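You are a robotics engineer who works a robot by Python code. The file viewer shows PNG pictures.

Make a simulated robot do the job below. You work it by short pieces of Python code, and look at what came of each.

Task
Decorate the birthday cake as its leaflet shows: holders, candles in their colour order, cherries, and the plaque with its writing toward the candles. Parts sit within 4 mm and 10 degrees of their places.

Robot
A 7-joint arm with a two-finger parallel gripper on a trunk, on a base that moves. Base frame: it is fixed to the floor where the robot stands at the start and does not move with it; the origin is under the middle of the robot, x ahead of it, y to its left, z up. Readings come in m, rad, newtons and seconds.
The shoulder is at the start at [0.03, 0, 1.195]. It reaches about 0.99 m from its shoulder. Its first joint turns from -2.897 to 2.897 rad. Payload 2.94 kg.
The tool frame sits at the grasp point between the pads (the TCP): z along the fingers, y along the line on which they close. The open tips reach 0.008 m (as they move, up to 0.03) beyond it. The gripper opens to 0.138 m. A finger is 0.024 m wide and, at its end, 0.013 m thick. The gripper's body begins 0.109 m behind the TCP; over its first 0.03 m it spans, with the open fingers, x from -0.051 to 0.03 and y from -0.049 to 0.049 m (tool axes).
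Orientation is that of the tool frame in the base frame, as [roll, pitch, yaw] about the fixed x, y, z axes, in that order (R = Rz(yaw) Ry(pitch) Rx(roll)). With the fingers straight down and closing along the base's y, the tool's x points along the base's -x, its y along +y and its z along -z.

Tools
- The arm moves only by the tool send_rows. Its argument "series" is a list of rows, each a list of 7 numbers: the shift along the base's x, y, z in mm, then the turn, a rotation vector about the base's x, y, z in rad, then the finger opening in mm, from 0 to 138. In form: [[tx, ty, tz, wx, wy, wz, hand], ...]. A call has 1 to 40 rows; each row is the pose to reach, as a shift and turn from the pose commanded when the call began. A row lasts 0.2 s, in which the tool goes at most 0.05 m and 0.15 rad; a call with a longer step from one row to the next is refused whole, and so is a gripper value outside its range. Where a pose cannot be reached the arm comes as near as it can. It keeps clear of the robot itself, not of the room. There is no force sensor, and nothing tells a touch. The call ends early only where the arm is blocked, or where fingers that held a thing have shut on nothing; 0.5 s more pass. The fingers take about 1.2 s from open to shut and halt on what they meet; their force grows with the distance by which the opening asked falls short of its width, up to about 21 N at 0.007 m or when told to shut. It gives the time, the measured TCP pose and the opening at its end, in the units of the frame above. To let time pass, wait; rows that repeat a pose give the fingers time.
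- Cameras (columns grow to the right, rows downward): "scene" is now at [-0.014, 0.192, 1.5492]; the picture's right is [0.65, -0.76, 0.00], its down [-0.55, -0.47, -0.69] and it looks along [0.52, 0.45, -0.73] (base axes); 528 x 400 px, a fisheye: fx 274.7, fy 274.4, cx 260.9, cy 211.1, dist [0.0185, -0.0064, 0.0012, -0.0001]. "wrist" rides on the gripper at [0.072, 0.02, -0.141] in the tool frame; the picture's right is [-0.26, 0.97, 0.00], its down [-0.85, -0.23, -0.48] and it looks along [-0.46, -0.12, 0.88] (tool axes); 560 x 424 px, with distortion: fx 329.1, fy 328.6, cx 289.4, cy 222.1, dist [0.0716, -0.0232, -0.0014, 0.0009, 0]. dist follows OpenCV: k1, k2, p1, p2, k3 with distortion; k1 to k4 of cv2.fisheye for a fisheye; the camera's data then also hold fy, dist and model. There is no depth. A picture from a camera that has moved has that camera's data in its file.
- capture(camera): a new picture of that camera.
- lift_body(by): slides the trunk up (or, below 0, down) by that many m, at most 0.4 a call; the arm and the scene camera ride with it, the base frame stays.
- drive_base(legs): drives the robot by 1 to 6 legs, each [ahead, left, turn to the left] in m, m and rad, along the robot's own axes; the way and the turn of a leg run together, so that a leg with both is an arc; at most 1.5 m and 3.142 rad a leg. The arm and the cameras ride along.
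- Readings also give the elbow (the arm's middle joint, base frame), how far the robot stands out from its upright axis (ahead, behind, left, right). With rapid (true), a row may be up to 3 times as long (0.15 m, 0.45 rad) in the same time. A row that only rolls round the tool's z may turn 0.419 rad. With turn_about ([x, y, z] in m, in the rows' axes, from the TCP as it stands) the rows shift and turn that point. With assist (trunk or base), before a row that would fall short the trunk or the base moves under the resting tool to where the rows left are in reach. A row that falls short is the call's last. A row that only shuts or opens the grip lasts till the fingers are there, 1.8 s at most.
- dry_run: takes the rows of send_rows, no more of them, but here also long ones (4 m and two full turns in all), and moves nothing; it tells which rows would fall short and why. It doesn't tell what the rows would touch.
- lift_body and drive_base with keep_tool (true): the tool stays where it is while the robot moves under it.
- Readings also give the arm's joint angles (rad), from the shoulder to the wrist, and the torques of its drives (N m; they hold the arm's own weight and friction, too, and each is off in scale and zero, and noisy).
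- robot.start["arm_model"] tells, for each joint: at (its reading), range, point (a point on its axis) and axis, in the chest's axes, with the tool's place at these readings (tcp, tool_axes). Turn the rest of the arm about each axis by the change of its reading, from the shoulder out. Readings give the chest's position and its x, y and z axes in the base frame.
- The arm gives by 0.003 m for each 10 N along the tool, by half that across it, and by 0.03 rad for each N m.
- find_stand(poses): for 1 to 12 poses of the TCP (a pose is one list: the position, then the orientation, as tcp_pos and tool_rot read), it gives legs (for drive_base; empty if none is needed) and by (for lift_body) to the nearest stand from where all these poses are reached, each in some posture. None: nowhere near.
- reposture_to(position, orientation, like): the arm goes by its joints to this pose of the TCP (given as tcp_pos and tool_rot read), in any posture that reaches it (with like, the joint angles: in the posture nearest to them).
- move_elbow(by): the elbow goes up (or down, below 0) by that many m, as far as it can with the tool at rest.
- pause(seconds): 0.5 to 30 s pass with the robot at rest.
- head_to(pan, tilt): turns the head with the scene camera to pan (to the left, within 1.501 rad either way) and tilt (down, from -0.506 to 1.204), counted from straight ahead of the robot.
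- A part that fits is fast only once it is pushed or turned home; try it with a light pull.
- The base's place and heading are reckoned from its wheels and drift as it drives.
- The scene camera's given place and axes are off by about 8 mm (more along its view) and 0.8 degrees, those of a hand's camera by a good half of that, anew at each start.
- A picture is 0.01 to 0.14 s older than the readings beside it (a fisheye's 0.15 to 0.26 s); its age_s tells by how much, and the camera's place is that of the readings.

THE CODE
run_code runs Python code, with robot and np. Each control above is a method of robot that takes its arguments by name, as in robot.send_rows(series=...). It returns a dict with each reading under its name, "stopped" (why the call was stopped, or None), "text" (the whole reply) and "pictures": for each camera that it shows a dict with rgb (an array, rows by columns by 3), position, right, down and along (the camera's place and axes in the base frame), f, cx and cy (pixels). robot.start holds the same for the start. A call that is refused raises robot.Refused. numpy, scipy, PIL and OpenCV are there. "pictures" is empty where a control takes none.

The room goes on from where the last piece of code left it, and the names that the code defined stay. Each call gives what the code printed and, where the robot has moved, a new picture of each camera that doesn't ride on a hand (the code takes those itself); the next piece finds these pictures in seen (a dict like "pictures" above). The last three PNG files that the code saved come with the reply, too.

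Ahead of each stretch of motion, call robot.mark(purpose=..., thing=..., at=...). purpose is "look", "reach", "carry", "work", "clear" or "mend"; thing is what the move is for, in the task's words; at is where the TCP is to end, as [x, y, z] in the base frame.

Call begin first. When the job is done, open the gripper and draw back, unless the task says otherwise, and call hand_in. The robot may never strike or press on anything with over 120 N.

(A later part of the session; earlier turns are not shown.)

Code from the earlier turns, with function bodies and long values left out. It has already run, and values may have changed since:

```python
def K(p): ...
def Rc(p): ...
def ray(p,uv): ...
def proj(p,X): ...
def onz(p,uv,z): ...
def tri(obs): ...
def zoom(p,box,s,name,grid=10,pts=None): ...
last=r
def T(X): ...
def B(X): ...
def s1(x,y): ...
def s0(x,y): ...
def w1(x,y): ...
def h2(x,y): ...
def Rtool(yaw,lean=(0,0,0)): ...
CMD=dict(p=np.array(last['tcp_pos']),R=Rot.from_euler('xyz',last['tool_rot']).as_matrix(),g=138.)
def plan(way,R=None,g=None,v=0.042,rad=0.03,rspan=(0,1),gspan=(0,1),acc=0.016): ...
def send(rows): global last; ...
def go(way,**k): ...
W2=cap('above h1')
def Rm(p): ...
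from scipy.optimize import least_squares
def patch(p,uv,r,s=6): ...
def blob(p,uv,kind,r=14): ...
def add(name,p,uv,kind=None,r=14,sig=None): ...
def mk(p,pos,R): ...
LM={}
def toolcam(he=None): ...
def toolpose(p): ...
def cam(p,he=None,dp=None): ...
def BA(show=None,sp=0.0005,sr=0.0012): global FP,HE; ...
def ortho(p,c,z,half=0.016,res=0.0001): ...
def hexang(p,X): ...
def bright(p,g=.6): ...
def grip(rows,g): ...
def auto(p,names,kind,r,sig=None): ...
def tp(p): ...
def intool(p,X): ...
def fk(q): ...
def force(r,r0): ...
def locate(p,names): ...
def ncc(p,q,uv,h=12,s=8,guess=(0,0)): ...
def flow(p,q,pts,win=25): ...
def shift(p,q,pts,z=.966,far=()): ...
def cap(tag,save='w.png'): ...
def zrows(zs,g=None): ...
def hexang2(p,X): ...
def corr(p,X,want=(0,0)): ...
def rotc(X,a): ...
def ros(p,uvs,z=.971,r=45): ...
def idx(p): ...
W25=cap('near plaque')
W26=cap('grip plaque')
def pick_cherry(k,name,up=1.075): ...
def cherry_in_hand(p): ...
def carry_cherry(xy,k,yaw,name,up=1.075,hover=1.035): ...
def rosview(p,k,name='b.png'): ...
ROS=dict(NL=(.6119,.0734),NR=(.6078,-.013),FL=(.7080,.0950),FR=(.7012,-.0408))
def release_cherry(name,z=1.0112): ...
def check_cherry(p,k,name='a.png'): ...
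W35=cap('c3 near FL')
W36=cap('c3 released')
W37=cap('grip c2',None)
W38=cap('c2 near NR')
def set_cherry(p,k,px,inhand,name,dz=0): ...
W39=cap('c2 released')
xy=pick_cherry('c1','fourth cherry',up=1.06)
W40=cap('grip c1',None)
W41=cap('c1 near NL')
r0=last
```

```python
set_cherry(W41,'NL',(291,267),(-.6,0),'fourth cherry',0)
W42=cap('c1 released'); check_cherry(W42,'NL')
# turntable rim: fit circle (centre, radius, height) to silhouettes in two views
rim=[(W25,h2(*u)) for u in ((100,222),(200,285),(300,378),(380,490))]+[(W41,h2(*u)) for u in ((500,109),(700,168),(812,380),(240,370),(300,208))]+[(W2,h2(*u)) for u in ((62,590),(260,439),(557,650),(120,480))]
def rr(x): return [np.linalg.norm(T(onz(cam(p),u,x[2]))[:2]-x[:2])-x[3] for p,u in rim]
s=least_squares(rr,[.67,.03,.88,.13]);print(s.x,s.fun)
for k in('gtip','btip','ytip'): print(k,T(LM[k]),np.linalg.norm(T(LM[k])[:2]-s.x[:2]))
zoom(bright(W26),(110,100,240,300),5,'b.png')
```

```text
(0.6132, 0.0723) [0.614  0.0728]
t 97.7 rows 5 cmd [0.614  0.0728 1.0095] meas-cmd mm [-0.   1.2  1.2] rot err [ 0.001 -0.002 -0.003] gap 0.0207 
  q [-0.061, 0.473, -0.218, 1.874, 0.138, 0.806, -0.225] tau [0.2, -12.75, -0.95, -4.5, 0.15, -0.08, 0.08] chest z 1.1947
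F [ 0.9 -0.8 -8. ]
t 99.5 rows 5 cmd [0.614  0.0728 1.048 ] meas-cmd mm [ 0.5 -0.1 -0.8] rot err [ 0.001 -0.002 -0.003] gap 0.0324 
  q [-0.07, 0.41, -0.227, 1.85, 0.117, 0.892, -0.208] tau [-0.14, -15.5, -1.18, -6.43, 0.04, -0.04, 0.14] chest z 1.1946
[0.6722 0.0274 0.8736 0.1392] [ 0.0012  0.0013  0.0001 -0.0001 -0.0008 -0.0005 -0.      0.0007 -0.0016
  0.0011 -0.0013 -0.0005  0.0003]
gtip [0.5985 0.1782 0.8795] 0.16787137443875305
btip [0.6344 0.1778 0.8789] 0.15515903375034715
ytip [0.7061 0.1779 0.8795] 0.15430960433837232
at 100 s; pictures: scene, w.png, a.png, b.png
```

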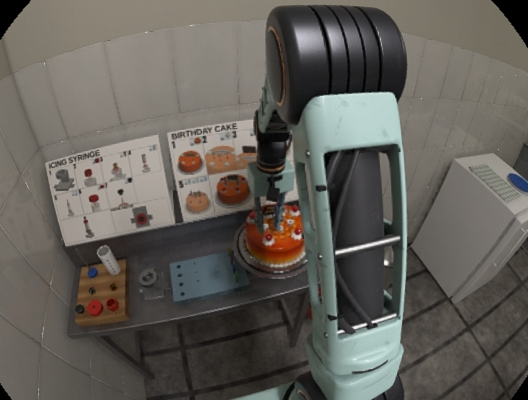

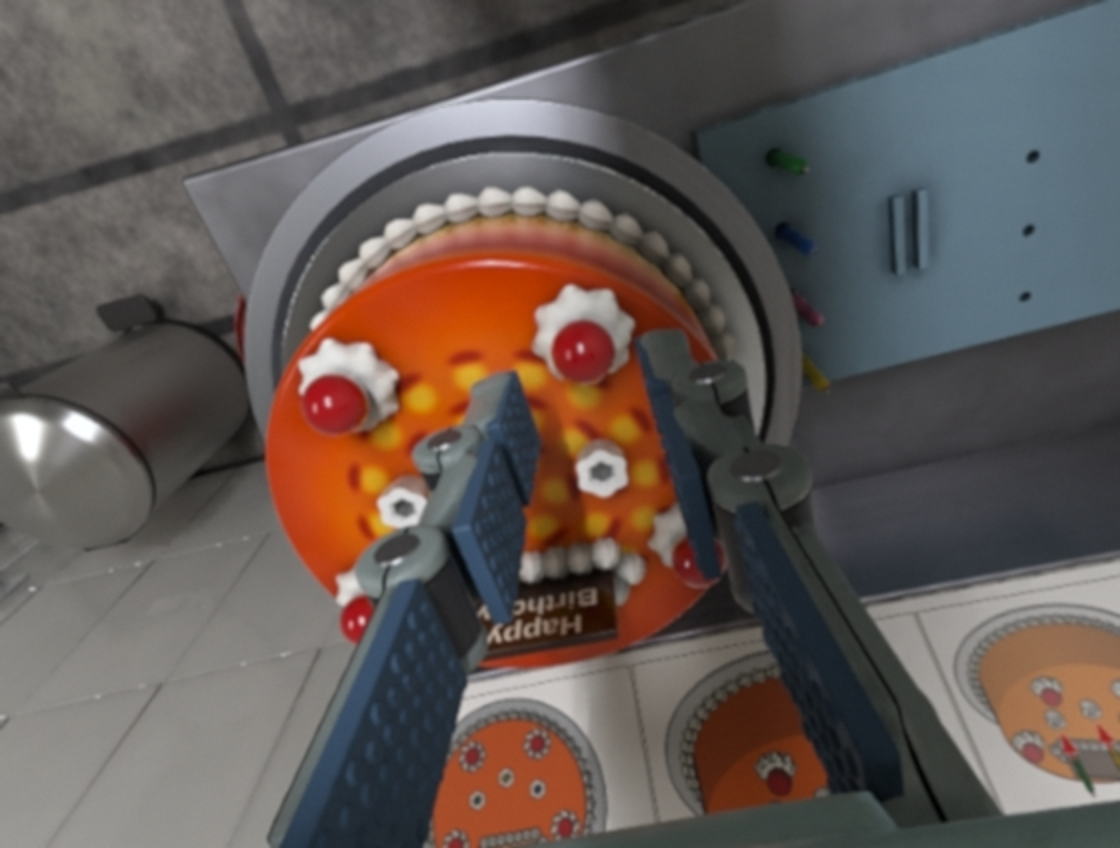

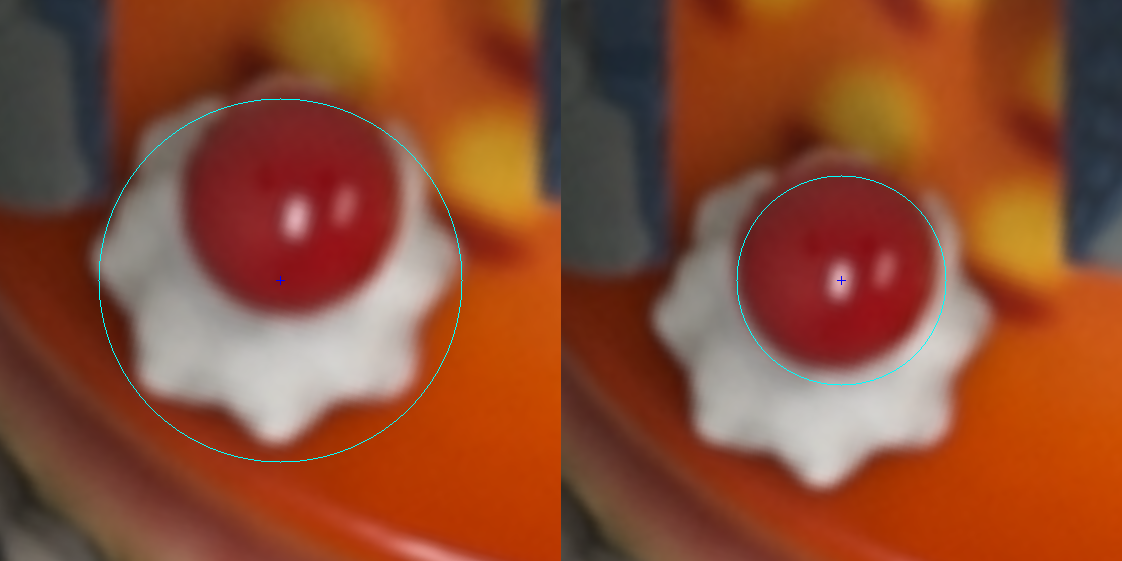

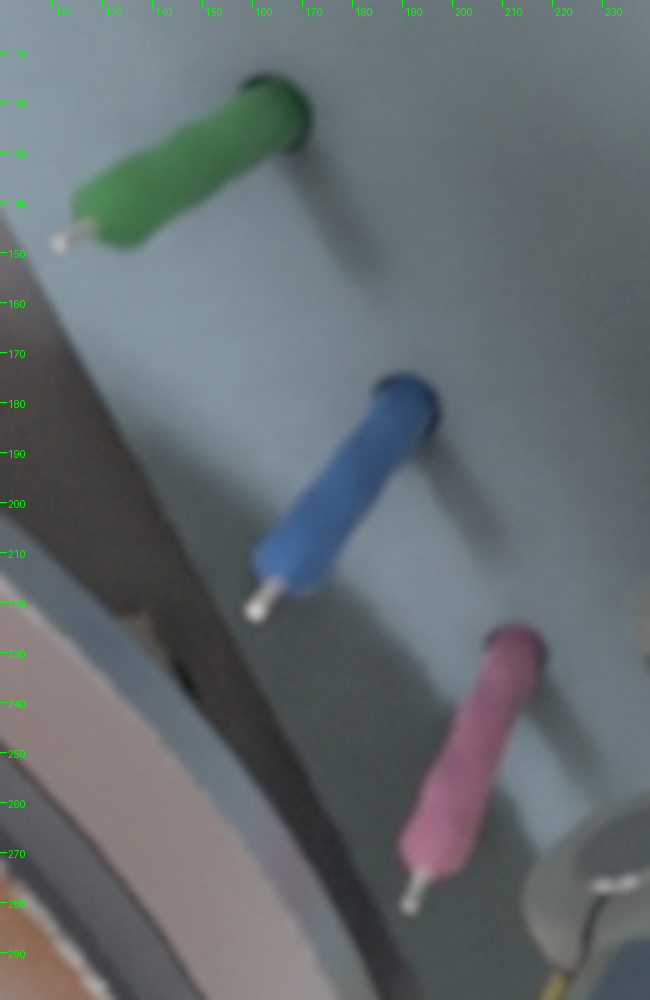

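```python
print([np.linalg.norm(T(onz(cam(W35),h2(*u),.874))[:2]-[.6722,.0274]) for u in ((560,33),(640,92),(700,172))])
robot.mark(purpose='reach',thing='green candle',at=list(B((0.5985,0.178,0.887))))
p=T(CMD['p'])
rows=plan([(p[0],p[1],1.06),(0.5985,0.177,1.06),(0.5985,0.177,0.922)],R=Rtool(-70),g=20,rad=[.01,.04],rspan=(.03,.6))
print(robot.dry_run(series=rows)['text'])
send(rows)
W43=cap('near green'); print(T(toolpose(W43)[0]))
zoom(bright(W43),(255,140,335,230),10,'b.png',pts=proj(toolcam(),[[0,0,z] for z in (.0415,.096)]))
```

```text
[np.float64(0.1391939593402882), np.float64(0.13941331909328603), np.float64(0.1393993694637274)]
every row is in reach
t 103.6 rows 18 cmd [0.5985 0.177  0.922 ] meas-cmd mm [-0.6  0.7 -1.5] rot err [0.004 0.003 0.002] gap 0.0205 
  q [-0.368, 0.637, -0.314, 1.962, 0.339, 0.597, 1.047] tau [-0.01, -16.81, -2.01, -4.89, 0.11, 0.04, 0.11] chest z 1.1946
[0.5987 0.1784 0.9216]
at 104 s; pictures: scene, w.png, b.png
```

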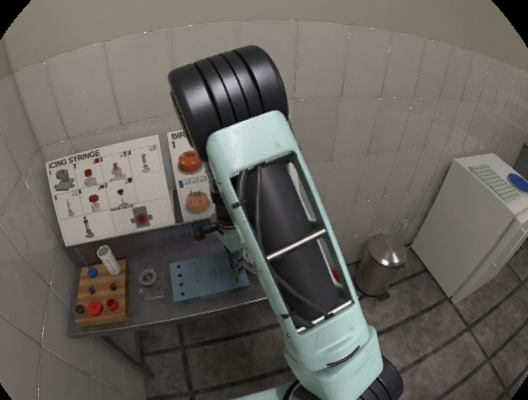

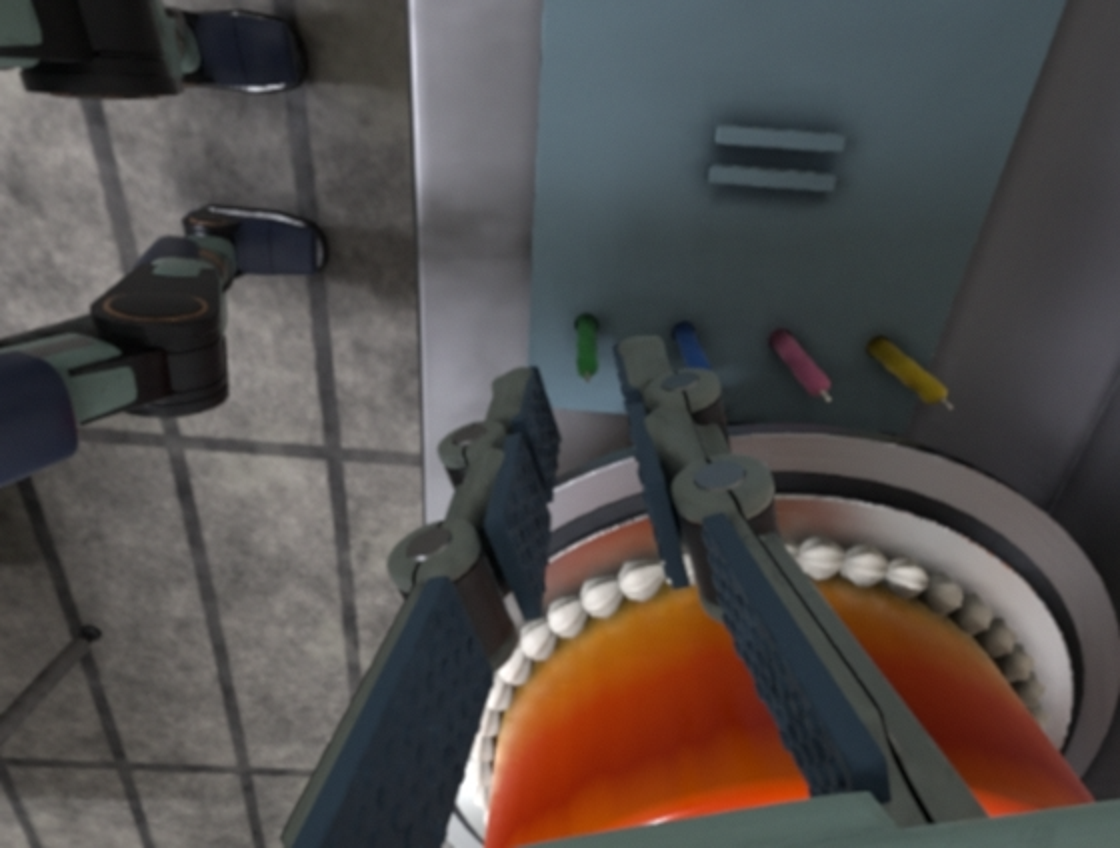

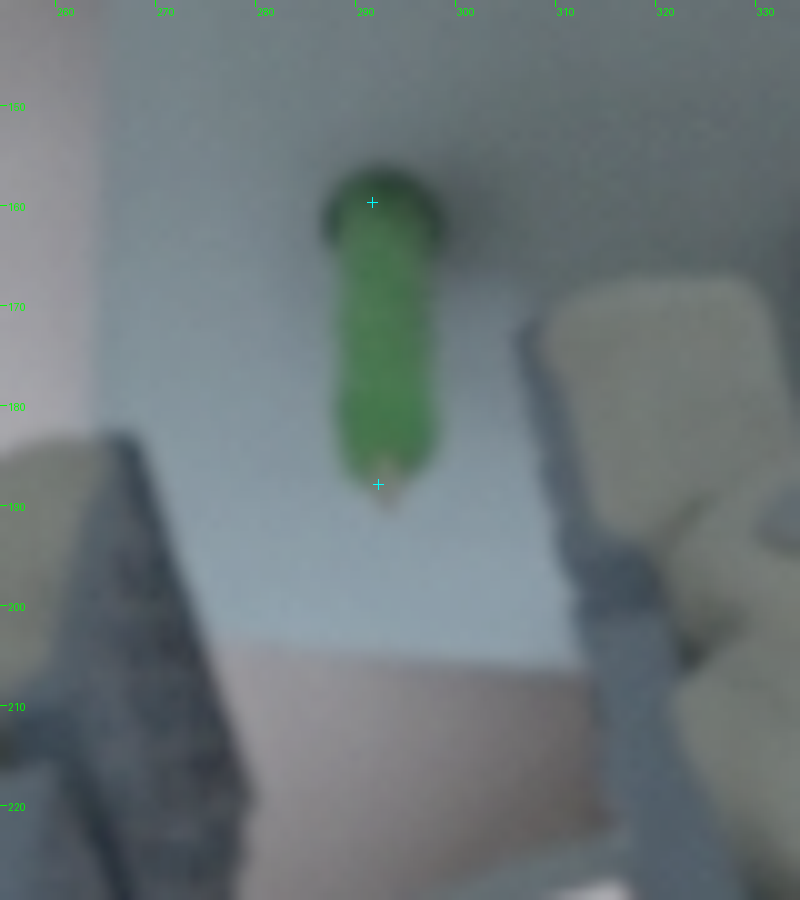

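```python
X=onz(cam(W43),(293.3,189.5),.8793); print(T(X),intool(W43,X),intool(W43,onz(cam(W43),(292.7,161.7),.825)))
xy=corr(W43,X)
send(grip(plan([(*xy,0.910),(*xy,0.8865)],g=17,rad=.005,acc=.008),0))
W44=cap('grip green',None); print(T(toolpose(W44)[0]))
zoom(bright(W44),(255,140,335,230),10,'b.png',pts=proj(toolcam(),[[0,0,z] for z in (.0065,.061)]))
for p,us in ((W42,dict(HL=h2(601.5,472),HM=h2(403,509))),(W39,dict(HL=h2(841,425),HR=h2(627,466))),(W36,dict(HL=h2(426,337),HM=h2(321,391),HR=h2(317,491)))):
    print({k:T(onz(cam(p),u,.9778)) for k,u in us.items()})
```

```text
[0.5993 0.1772 0.8793] [-1.4194  0.1856 42.2475] [-1.8057  0.2419 96.5467]
t 105.3 rows 6 cmd [0.5992 0.1757 0.8865] meas-cmd mm [-0.6  1.7 -0.7] rot err [0.004 0.003 0.002] gap 0.0068 
  q [-0.337, 0.712, -0.278, 1.957, 0.37, 0.525, 1.018] tau [0.38, -16.75, -2.08, -4.53, 0.01, 0.09, 0.15] chest z 1.1946
[0.5981 0.1778 0.8873]
{'HL': array([0.6623, 0.0674, 0.9778]), 'HM': array([ 0.6577, -0.0088,  0.9778])}
{'HL': array([0.6613, 0.0667, 0.9778]), 'HR': array([ 0.6573, -0.0093,  0.9778])}
{'HL': array([0.6609, 0.0669, 0.9778]), 'HM': array([0.6409, 0.0297, 0.9778]), 'HR': array([ 0.6564, -0.0085,  0.9778])}
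at 105 s; pictures: scene, b.png
```

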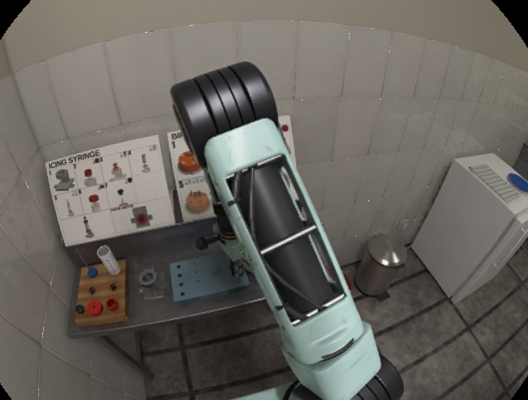

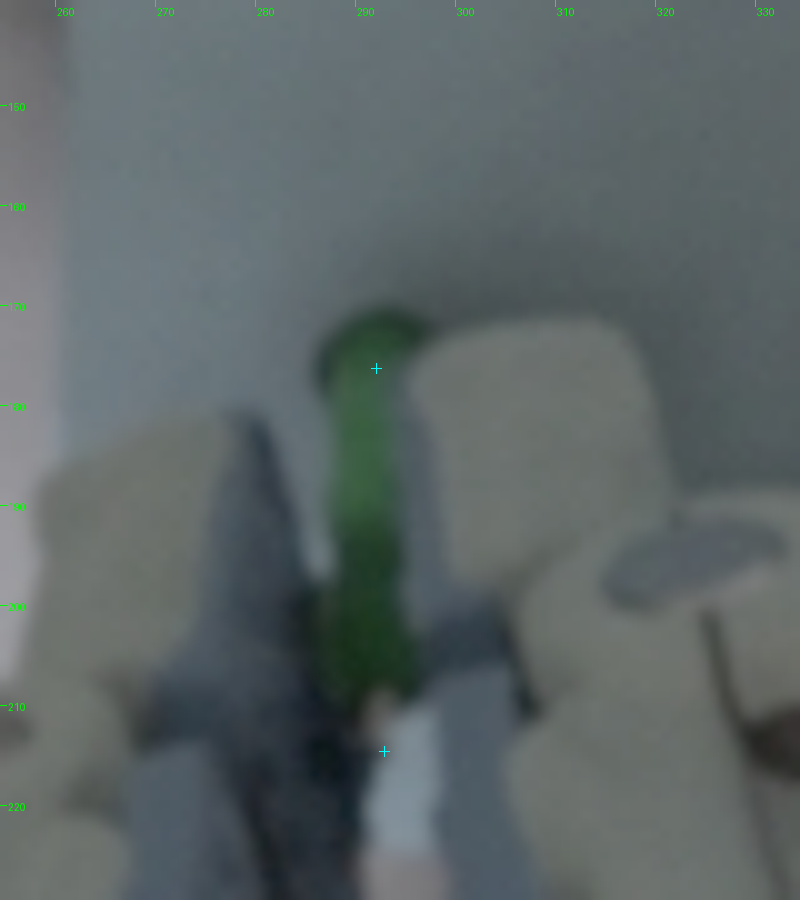

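```python
HOL=dict(L=(.6622,.0672),M=(.6425,.0297),R=(.6578,-.0088))
def carry_candle(xy,k,yaw,name,hover,off=0,up=1.11):
    t=np.array(HOL[k])+[0,-.0008]+T(Rtool(yaw)@[off,0,0])[:2]
    robot.mark(purpose='carry',thing=name,at=list(B((*t,1.04))))
    go([(*xy,.93),(*xy,up),(*t,up),(*t,hover)],R=Rtool(yaw),rad=[.01,.05,.03],rspan=(.25,.9),acc=.012)
carry_candle(xy,'R',-70,'green candle',1.07)
W45=cap('green near R'); r0=last; print(T(toolpose(W45)[0]))
zoom(W45,(260,135,330,225),12,'b.png',pts=proj(toolcam(),[[0,0,z] for z in (.008,.074,.091)]))
```

```text
t 108.6 rows 14 cmd [ 0.6578 -0.0096  1.07  ] meas-cmd mm [-0.1  1.  -0.5] rot err [0.002 0.003 0.002] gap 0.0068 
  q [-0.091, 0.564, -0.49, 1.592, 0.291, 1.063, 0.74] tau [-0.16, -17.46, -2.73, -7.1, -0.03, 0.14, 0.19] chest z 1.1951
[ 0.6568 -0.0064  1.0688]
at 109 s; pictures: scene, w.png, b.png
```

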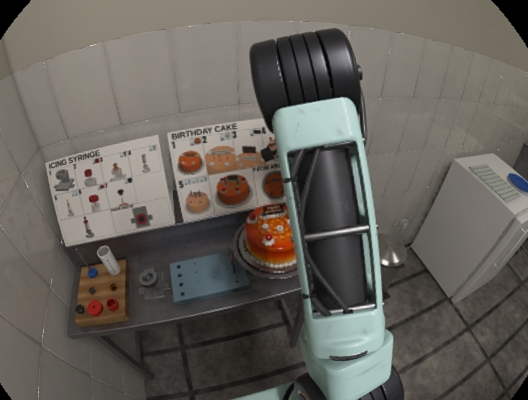

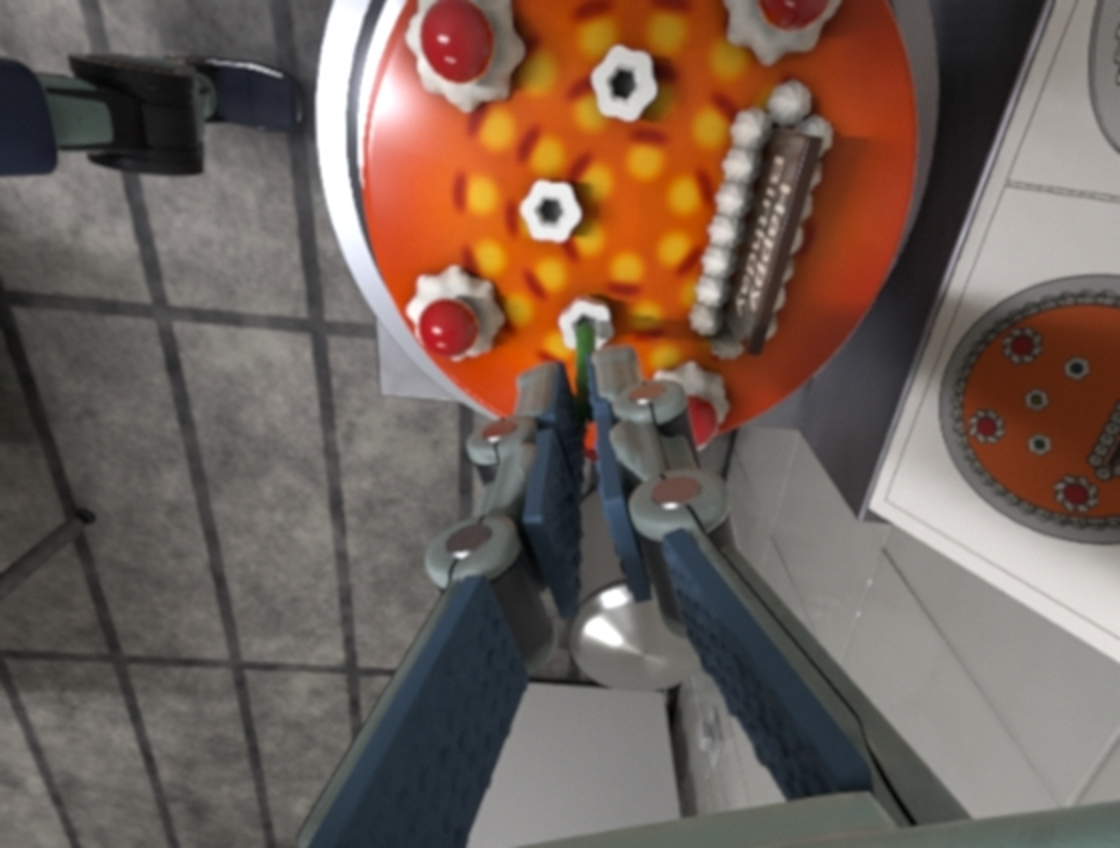

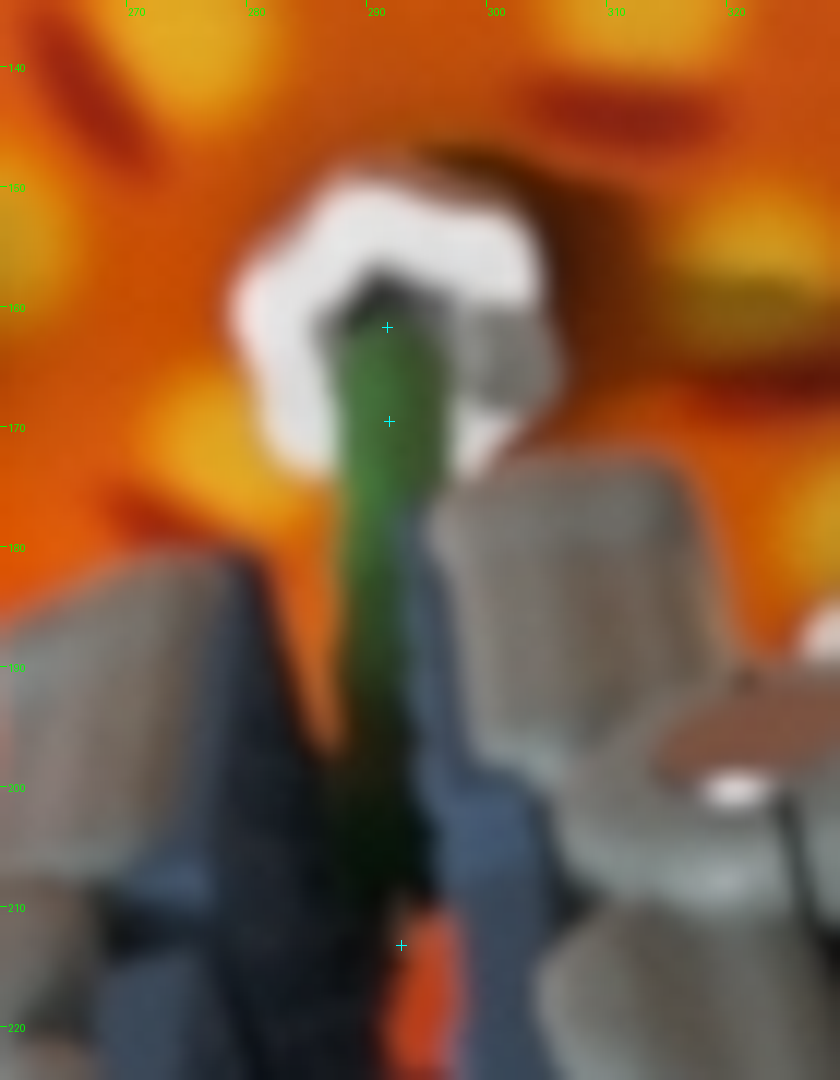

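```python
def atz(uv,z):
    o,d=ray(toolcam(),uv); return (o+d*(z-o[2])/d[2])*1000
foot=atz((292.3,164.6),.083); X=onz(cam(W45),(292.6,162.8),.9778); print(foot,intool(W45,X))
xy=corr(W45,X,foot[:2]); print(xy)
robot.mark(purpose='work',thing='green candle',at=list(B((*xy,1.052))))
go([(*xy,1.067),(*xy,1.0555)],v=.005,acc=.005,rad=.001)
W46=cap('green entering',None); print('F',force(last,r0),T(toolpose(W46)[0]))
zoom(W46,(260,135,330,225),12,'b.png',pts=proj(toolcam(),[[0,0,z] for z in (.008,.0765)]))
```

```text
[ 0.4627  0.4351 83.    ] [-0.8496  0.372  90.9896]
[ 0.6582 -0.0109]
t 109.7 rows 4 cmd [ 0.6582 -0.0109  1.0555] meas-cmd mm [ 0.4 -0.2 -2.2] rot err [0.004 0.003 0.004] gap 0.0068 
  q [-0.082, 0.585, -0.482, 1.6, 0.302, 1.035, 0.73] tau [-0.03, -17.4, -2.57, -6.54, 0.1, -0.07, 0.11] chest z 1.1951
F [-0.4  0.1 -0.4] [ 0.6576 -0.0075  1.0552]
at 110 s; pictures: scene, b.png
```

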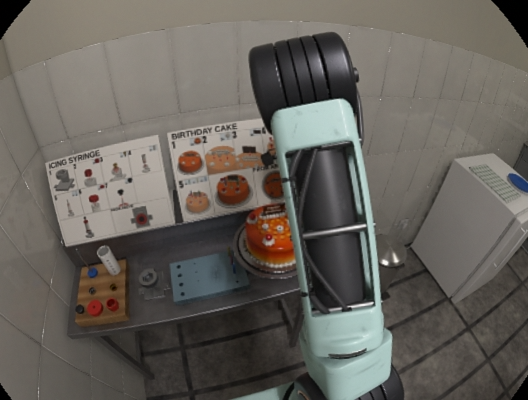

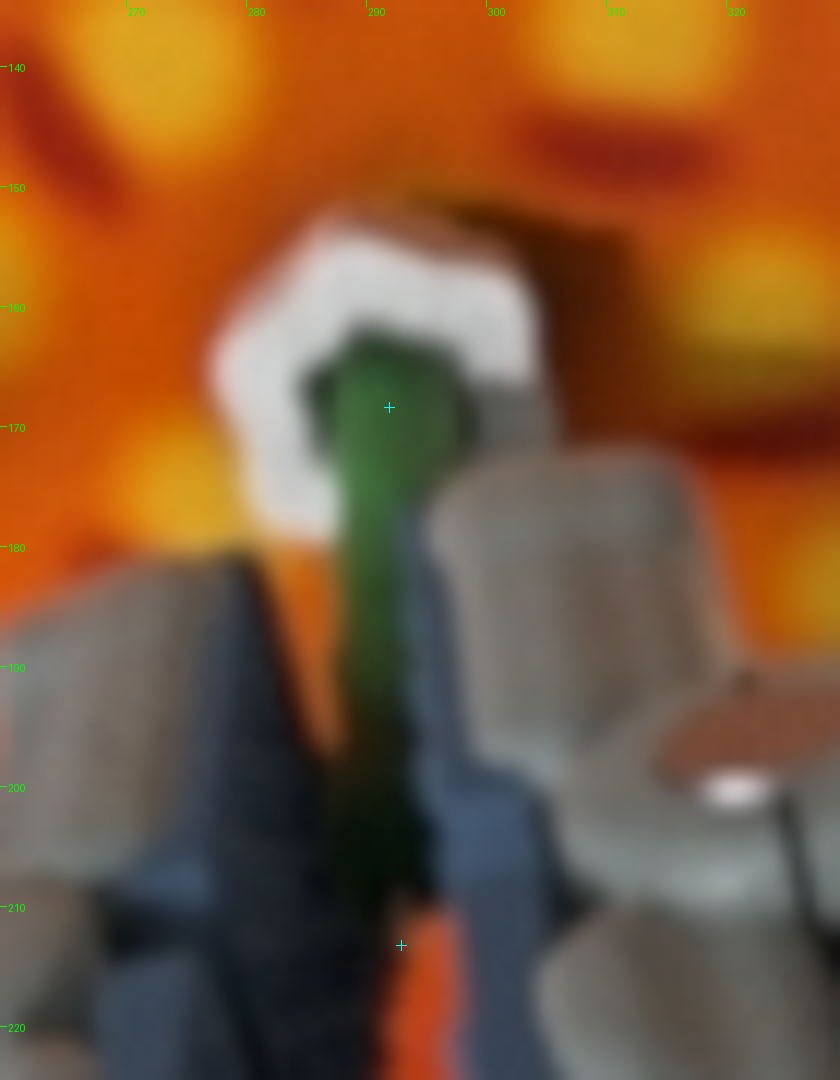

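```python
send(zrows([1.052,1.048]))
W47=cap('green pressed',None); print('F',force(last,r0),T(toolpose(W47)[0]))
PT2=[(311,42),(275,107),(226,168),(360,110),(243,98),(325,80)]
print(shift(W46,W47,PT2,z=.972,far=[(40,258,0),(120,45,.05),(480,190,.93)]))
zoom(W47,(260,135,330,225),12,'b.png',pts=proj(toolcam(),[[0,0,z] for z in (.008,.072)]))
```

```text
t 110.2 rows 2 cmd [ 0.6582 -0.0109  1.048 ] meas-cmd mm [ 0.6 -0.2  3.1] rot err [ 0.004 -0.     0.004] gap 0.0068 
  q [-0.077, 0.59, -0.478, 1.604, 0.307, 1.025, 0.724] tau [0.85, -12.98, -2.27, -4.3, -0.08, -0.22, 0.09] chest z 1.1961
F [ 0.2 -1.4 -9.3] [ 0.6577 -0.0088  1.0516]
[-0.03 -0.   -3.52]
at 110 s; pictures: scene, b.png
```

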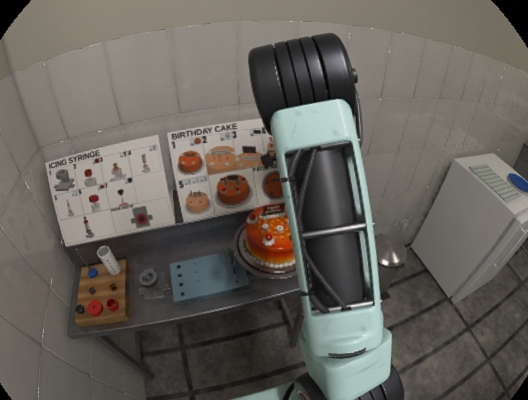

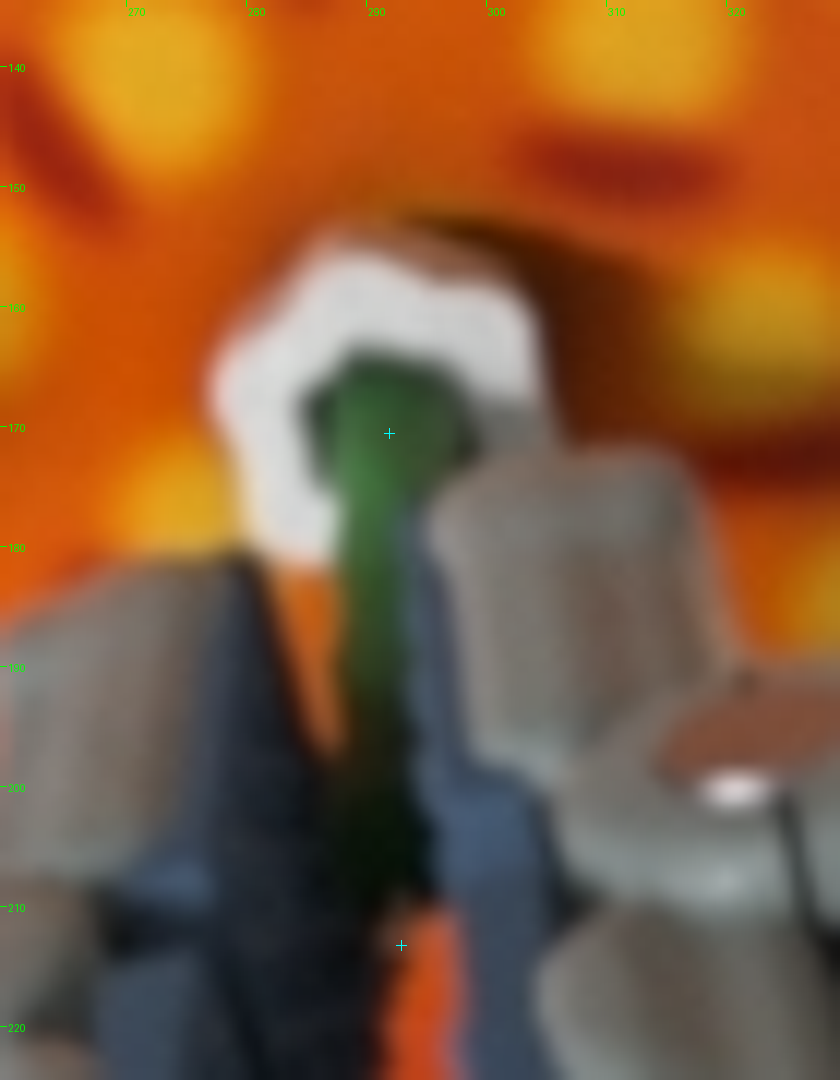

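```python
def release_candle(name,z):
    robot.mark(purpose='clear',thing=name,at=list(CMD['p'][:2])+[1.09])
    send(zrows([z])+zrows([z],22)+zrows([z+.008,z+.024,1.09],22))
release_candle('green candle',1.0518)
W48=cap('green released'); print(T(toolpose(W48)[0]))
zoom(W48,(260,125,330,215),12,'b.png',pts=proj(toolcam(),[[0,0,z] for z in (.046,.111)]))
```

```text
t 111.9 rows 5 cmd [ 0.6582 -0.0109  1.09  ] meas-cmd mm [ 0.7  0.4 -1.5] rot err [0.004 0.001 0.004] gap 0.022 
  q [-0.087, 0.543, -0.492, 1.562, 0.279, 1.108, 0.747] tau [0.47, -17.18, -2.53, -7.13, 0.0, 0.11, 0.12] chest z 1.1945
[ 0.6589 -0.0085  1.087 ]
at 112 s; pictures: scene, w.png, b.png
```

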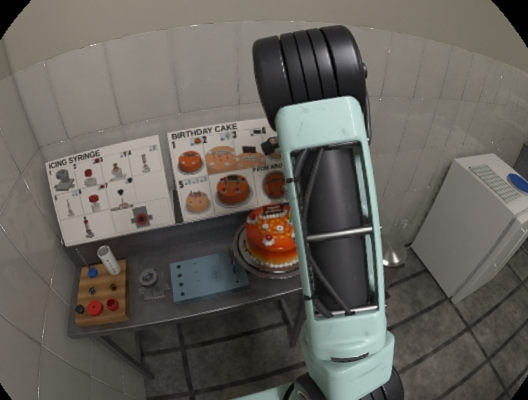

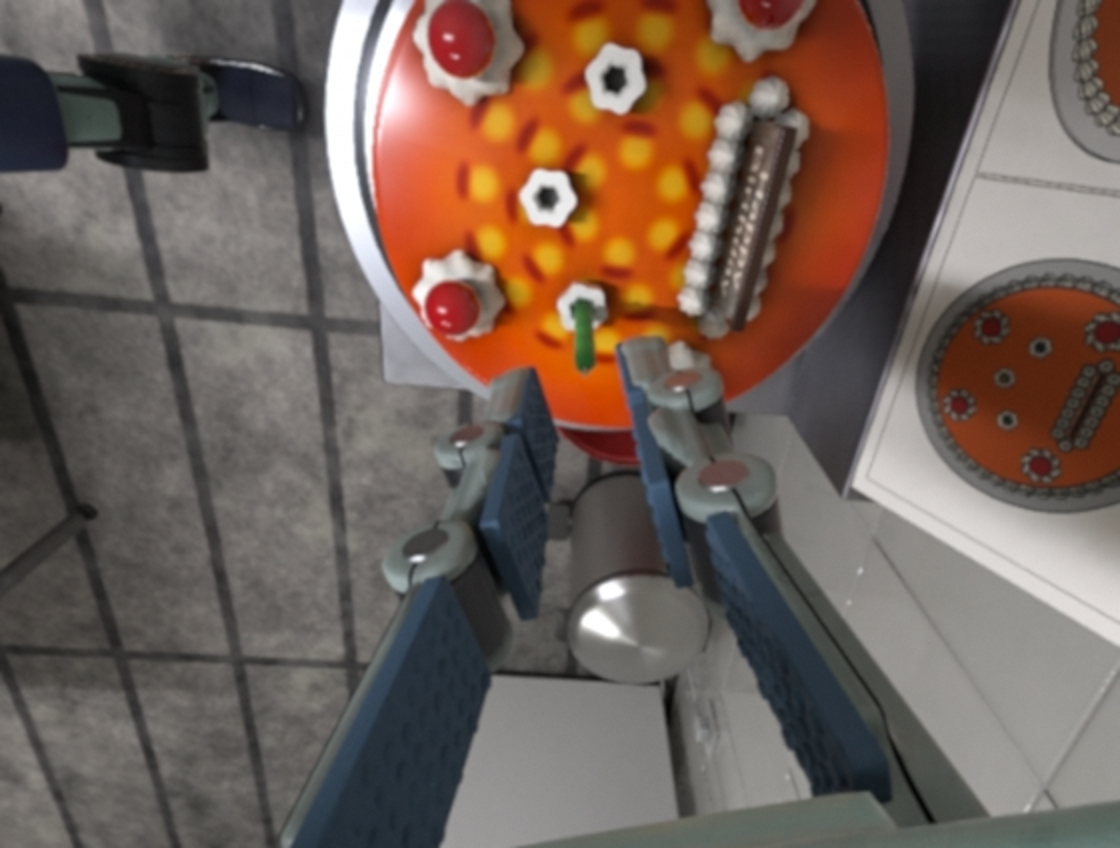

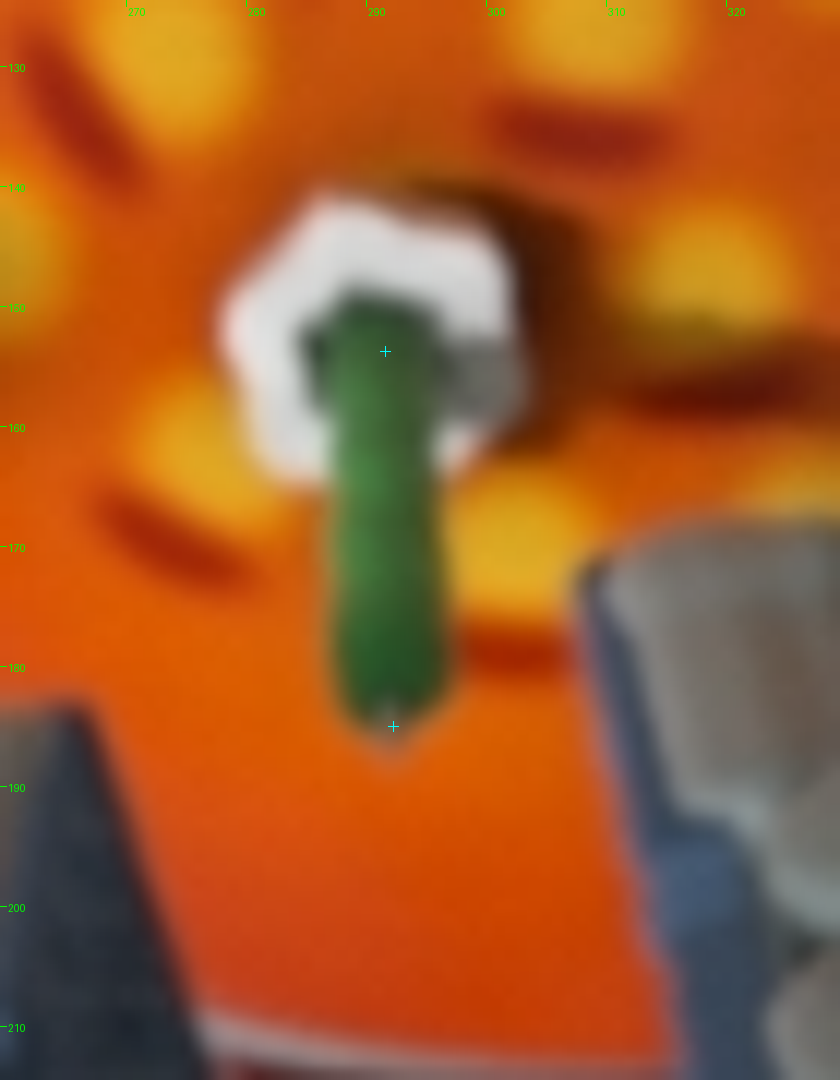

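```python
print(T(onz(cam(W43),h2(951,408),.8793)))
print({k:T(onz(cam(W48),u,.9778)) for k,u in dict(L=h2(616,79),M=h2(548,198)).items()})
def reach_candle(c,yaw,name,off):
    t=np.array(c)+[0,-.0018]+T(Rtool(yaw)@[off,0,0])[:2]; p=T(CMD['p'])
    robot.mark(purpose='reach',thing=name,at=list(B((*t,0.887))))
    go([(p[0],p[1]+.02,1.095),(*t,1.095),(*t,0.922)],R=Rtool(yaw),g=18,rad=[.01,.05],rspan=(.05,.55),gspan=(.3,.4),acc=.013)
reach_candle((.7065,.1775),-103,'yellow candle',.003)
W49=cap('near yellow'); print(T(toolpose(W49)[0]))
zoom(bright(W49),(255,140,335,230),10,'b.png',pts=proj(toolcam(),[[-.003,0,z] for z in (.042,.096)]+[[-.012,y,.047] for y in (-.022,-.009,.009,.022)]))
```

```text
[0.7075 0.1767 0.8793]
{'L': array([0.6626, 0.068 , 0.9778]), 'M': array([0.6427, 0.0305, 0.9778])}
t 114.9 rows 12 cmd [0.7072 0.1786 0.922 ] meas-cmd mm [-0.4 -0.5 -1.4] rot err [-0.001  0.002  0.003] gap 0.0178 
  q [-0.394, 0.873, -0.449, 1.529, 0.457, 0.848, 1.574] tau [-0.25, -20.78, -3.72, -5.56, 0.03, -0.03, 0.11] chest z 1.1945
[0.7057 0.1802 0.9216]
at 115 s; pictures: scene, w.png, b.png
```

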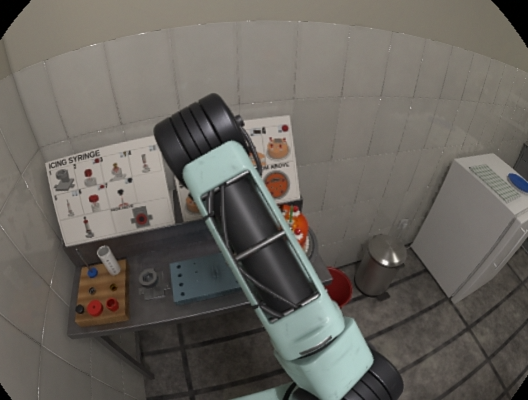

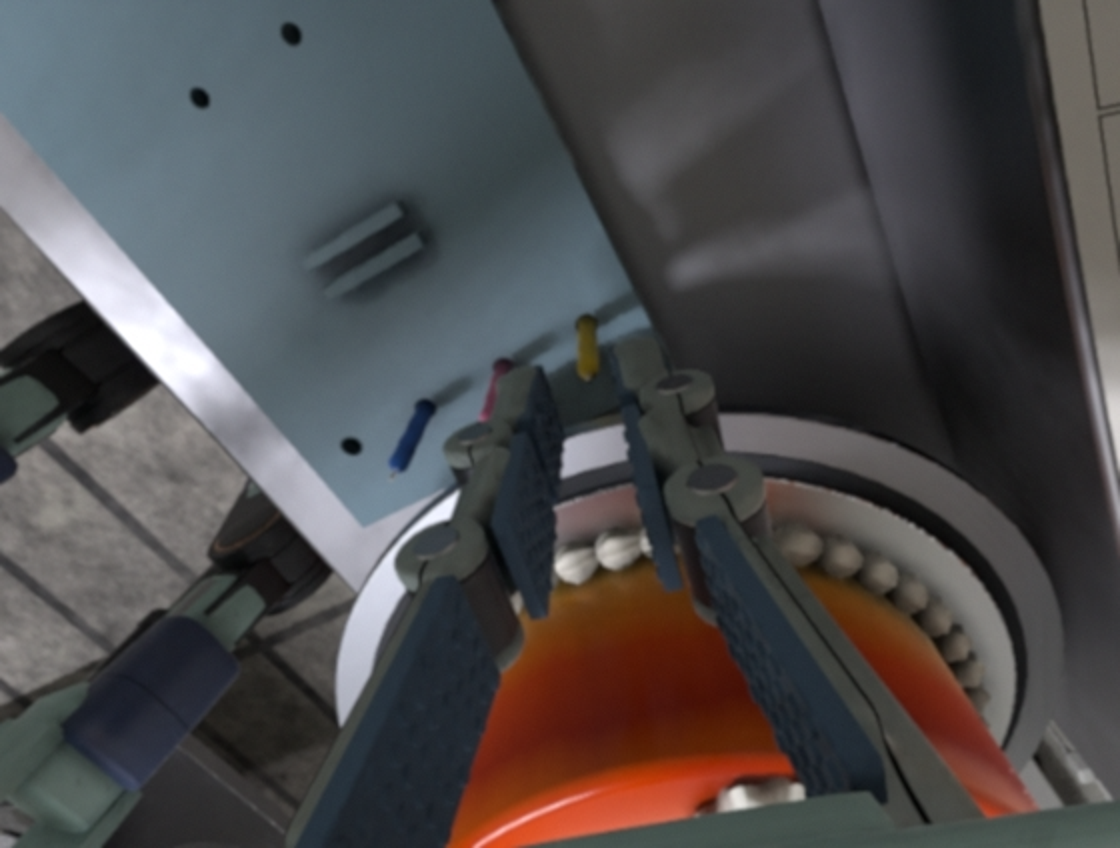

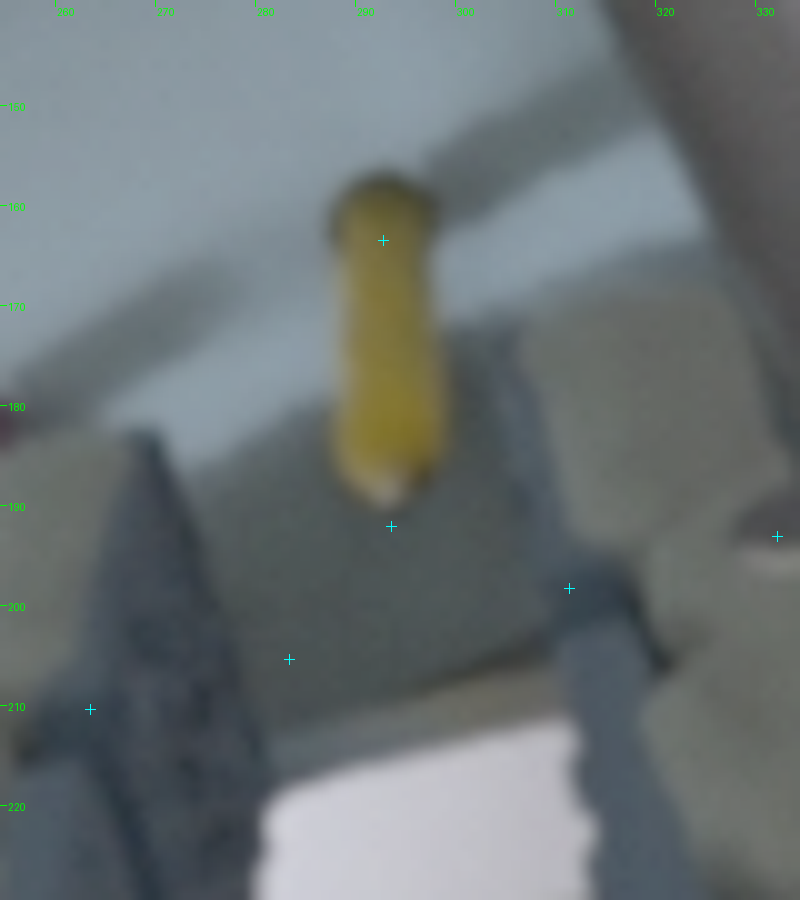

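```python
X=onz(cam(W49),(293.3,189),.8793); print(T(X),intool(W49,X),intool(W49,onz(cam(W49),(292.8,162),.825)))
xy=corr(W49,X,(-1.5,0))
send(grip(plan([(*xy,0.910),(*xy,0.8865)],rad=.005,acc=.008),0))
W50=cap('grip yellow',None); print(T(toolpose(W50)[0]))
zoom(bright(W50),(255,140,335,230),8,'a.png',pts=proj(toolcam(),[[-.0015,0,z] for z in (.0075,.0615)]))
assert .005<last['finger_gap']<.009
HOL.update(M=(.6427,.0295),L=(.6626,.067))
carry_candle(xy,'M',-90,'yellow candle',1.069,off=.001,up=1.105)
W51=cap('yellow near M'); r0=last; print(T(toolpose(W51)[0]))
zoom(W51,(260,135,330,225),12,'b.png',pts=proj(toolcam(),[[0,0,z] for z in (.008,.083,.090)]))
```

```text
[0.7057 0.1789 0.8793] [-1.1193  0.2668 42.2658] [-2.0515  0.2519 96.5679]
t 116.7 rows 6 cmd [0.7075 0.1789 0.8865] meas-cmd mm [-0.8  0.   0.2] rot err [-0.001  0.002  0.003] gap 0.007 
  q [-0.377, 0.937, -0.422, 1.52, 0.482, 0.792, 1.56] tau [0.33, -20.75, -3.29, -5.15, 0.08, -0.04, 0.1] chest z 1.1945
[0.7073 0.1808 0.8861]
t 119.7 rows 13 cmd [0.6427 0.0297 1.069 ] meas-cmd mm [-0.9  0.5 -2.1] rot err [ 0.     0.001 -0.001] gap 0.007 
  q [-0.222, 0.518, -0.553, 1.688, 0.309, 1.025, 1.136] tau [0.39, -16.31, -2.76, -6.39, 0.14, -0.03, 0.12] chest z 1.1958
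[0.6427 0.0313 1.0667]
at 120 s; pictures: scene, a.png, w.png, b.png
```

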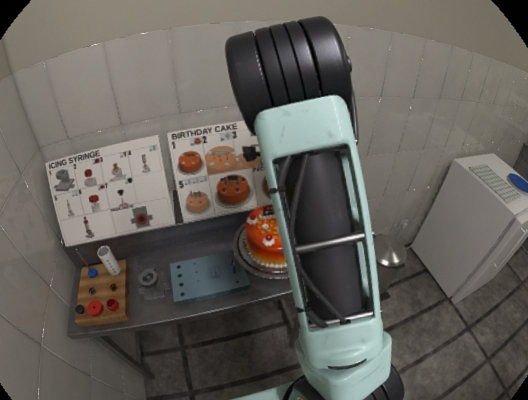

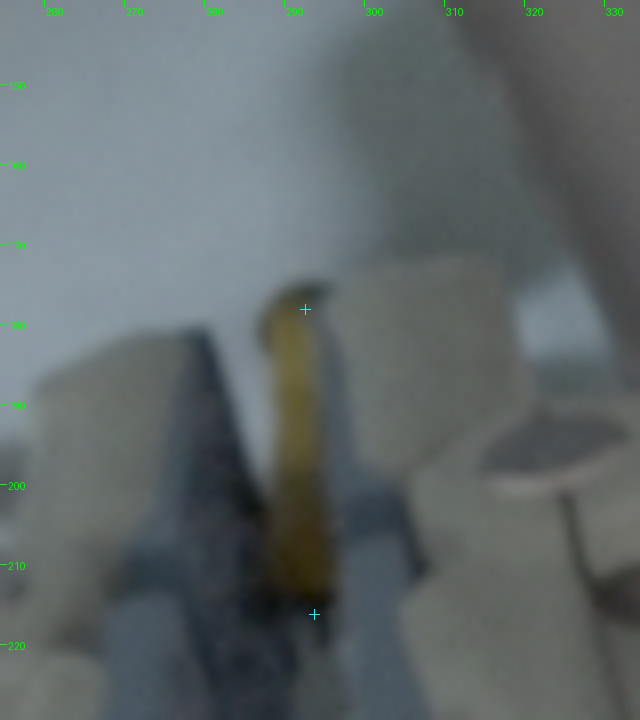

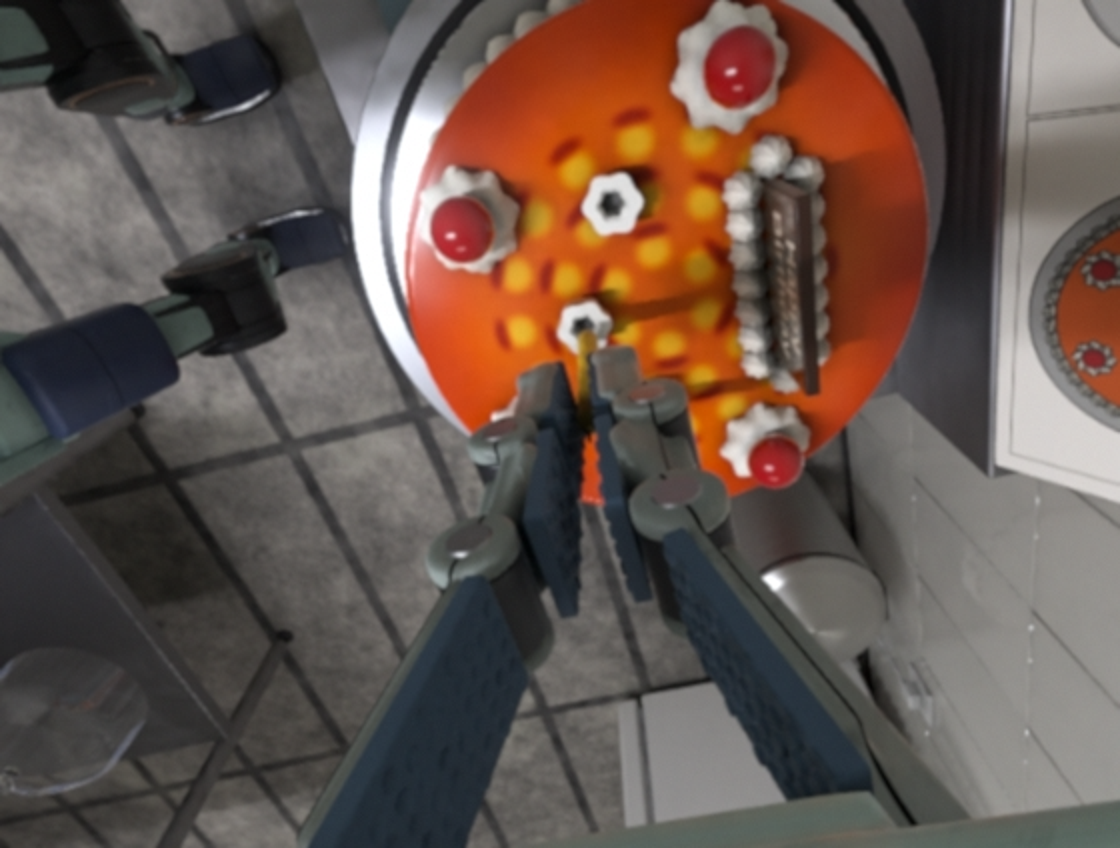

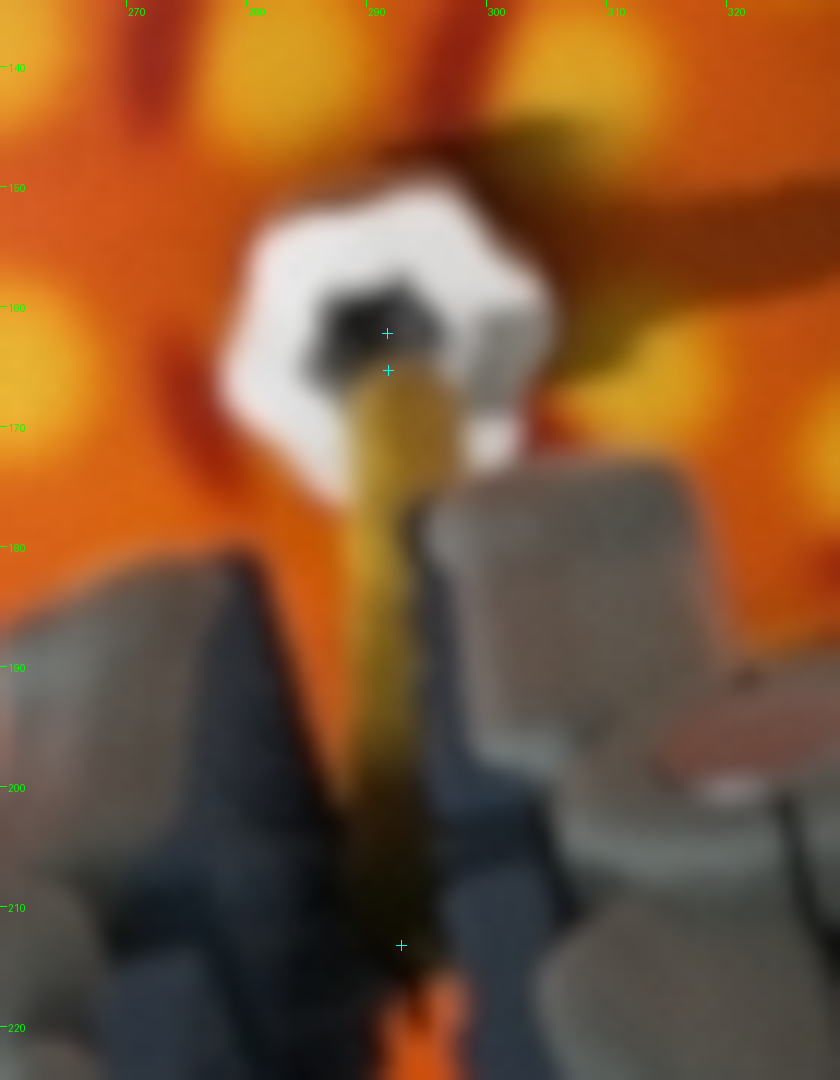

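```python
def set_candle(p,footuv,holuv,name):
    foot=atz(footuv,.083); X=onz(cam(p),holuv,.9778); print(foot,intool(p,X))
    xy=corr(p,X,foot[:2]); print(xy)
    robot.mark(purpose='work',thing=name,at=list(B((*xy,1.051))))
    go([(*xy,1.066),(*xy,1.056)],v=.005,acc=.005,rad=.001); F=force(last,r0); print('F',F)
    if F[2]<-4: print('not free'); return
    send(zrows([1.052,1.048])); print('F',force(last,r0))
set_candle(W51,(293.4,168.5),(291.4,163.2),'yellow candle')
W52=cap('yellow pressed',None); print(T(toolpose(W52)[0]))
zoom(W52,(260,135,330,225),12,'b.png')
```

```text
[-2.4733  0.4387 83.    ] [-0.2575 -0.3758 88.9254]
[0.6419 0.0319]
t 120.8 rows 4 cmd [0.6419 0.0319 1.056 ] meas-cmd mm [-2.1  0.3 -0.6] rot err [ 0.     0.001 -0.001] gap 0.007 
  q [-0.222, 0.529, -0.546, 1.71, 0.318, 0.993, 1.133] tau [0.07, -16.46, -2.86, -6.45, 0.08, -0.1, 0.11] chest z 1.1958
F [0.  0.2 0.3]
t 121.4 rows 2 cmd [0.6419 0.0319 1.048 ] meas-cmd mm [-0.7  0.4  2.5] rot err [ 0.001 -0.003 -0.001] gap 0.007 
  q [-0.22, 0.536, -0.543, 1.716, 0.323, 0.981, 1.129] tau [0.23, -12.0, -1.96, -3.79, 0.11, -0.22, 0.1] chest z 1.195
F [ 0.5 -0.1 -9.5]
[0.6409 0.0333 1.0509]
at 121 s; pictures: scene, b.png
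```

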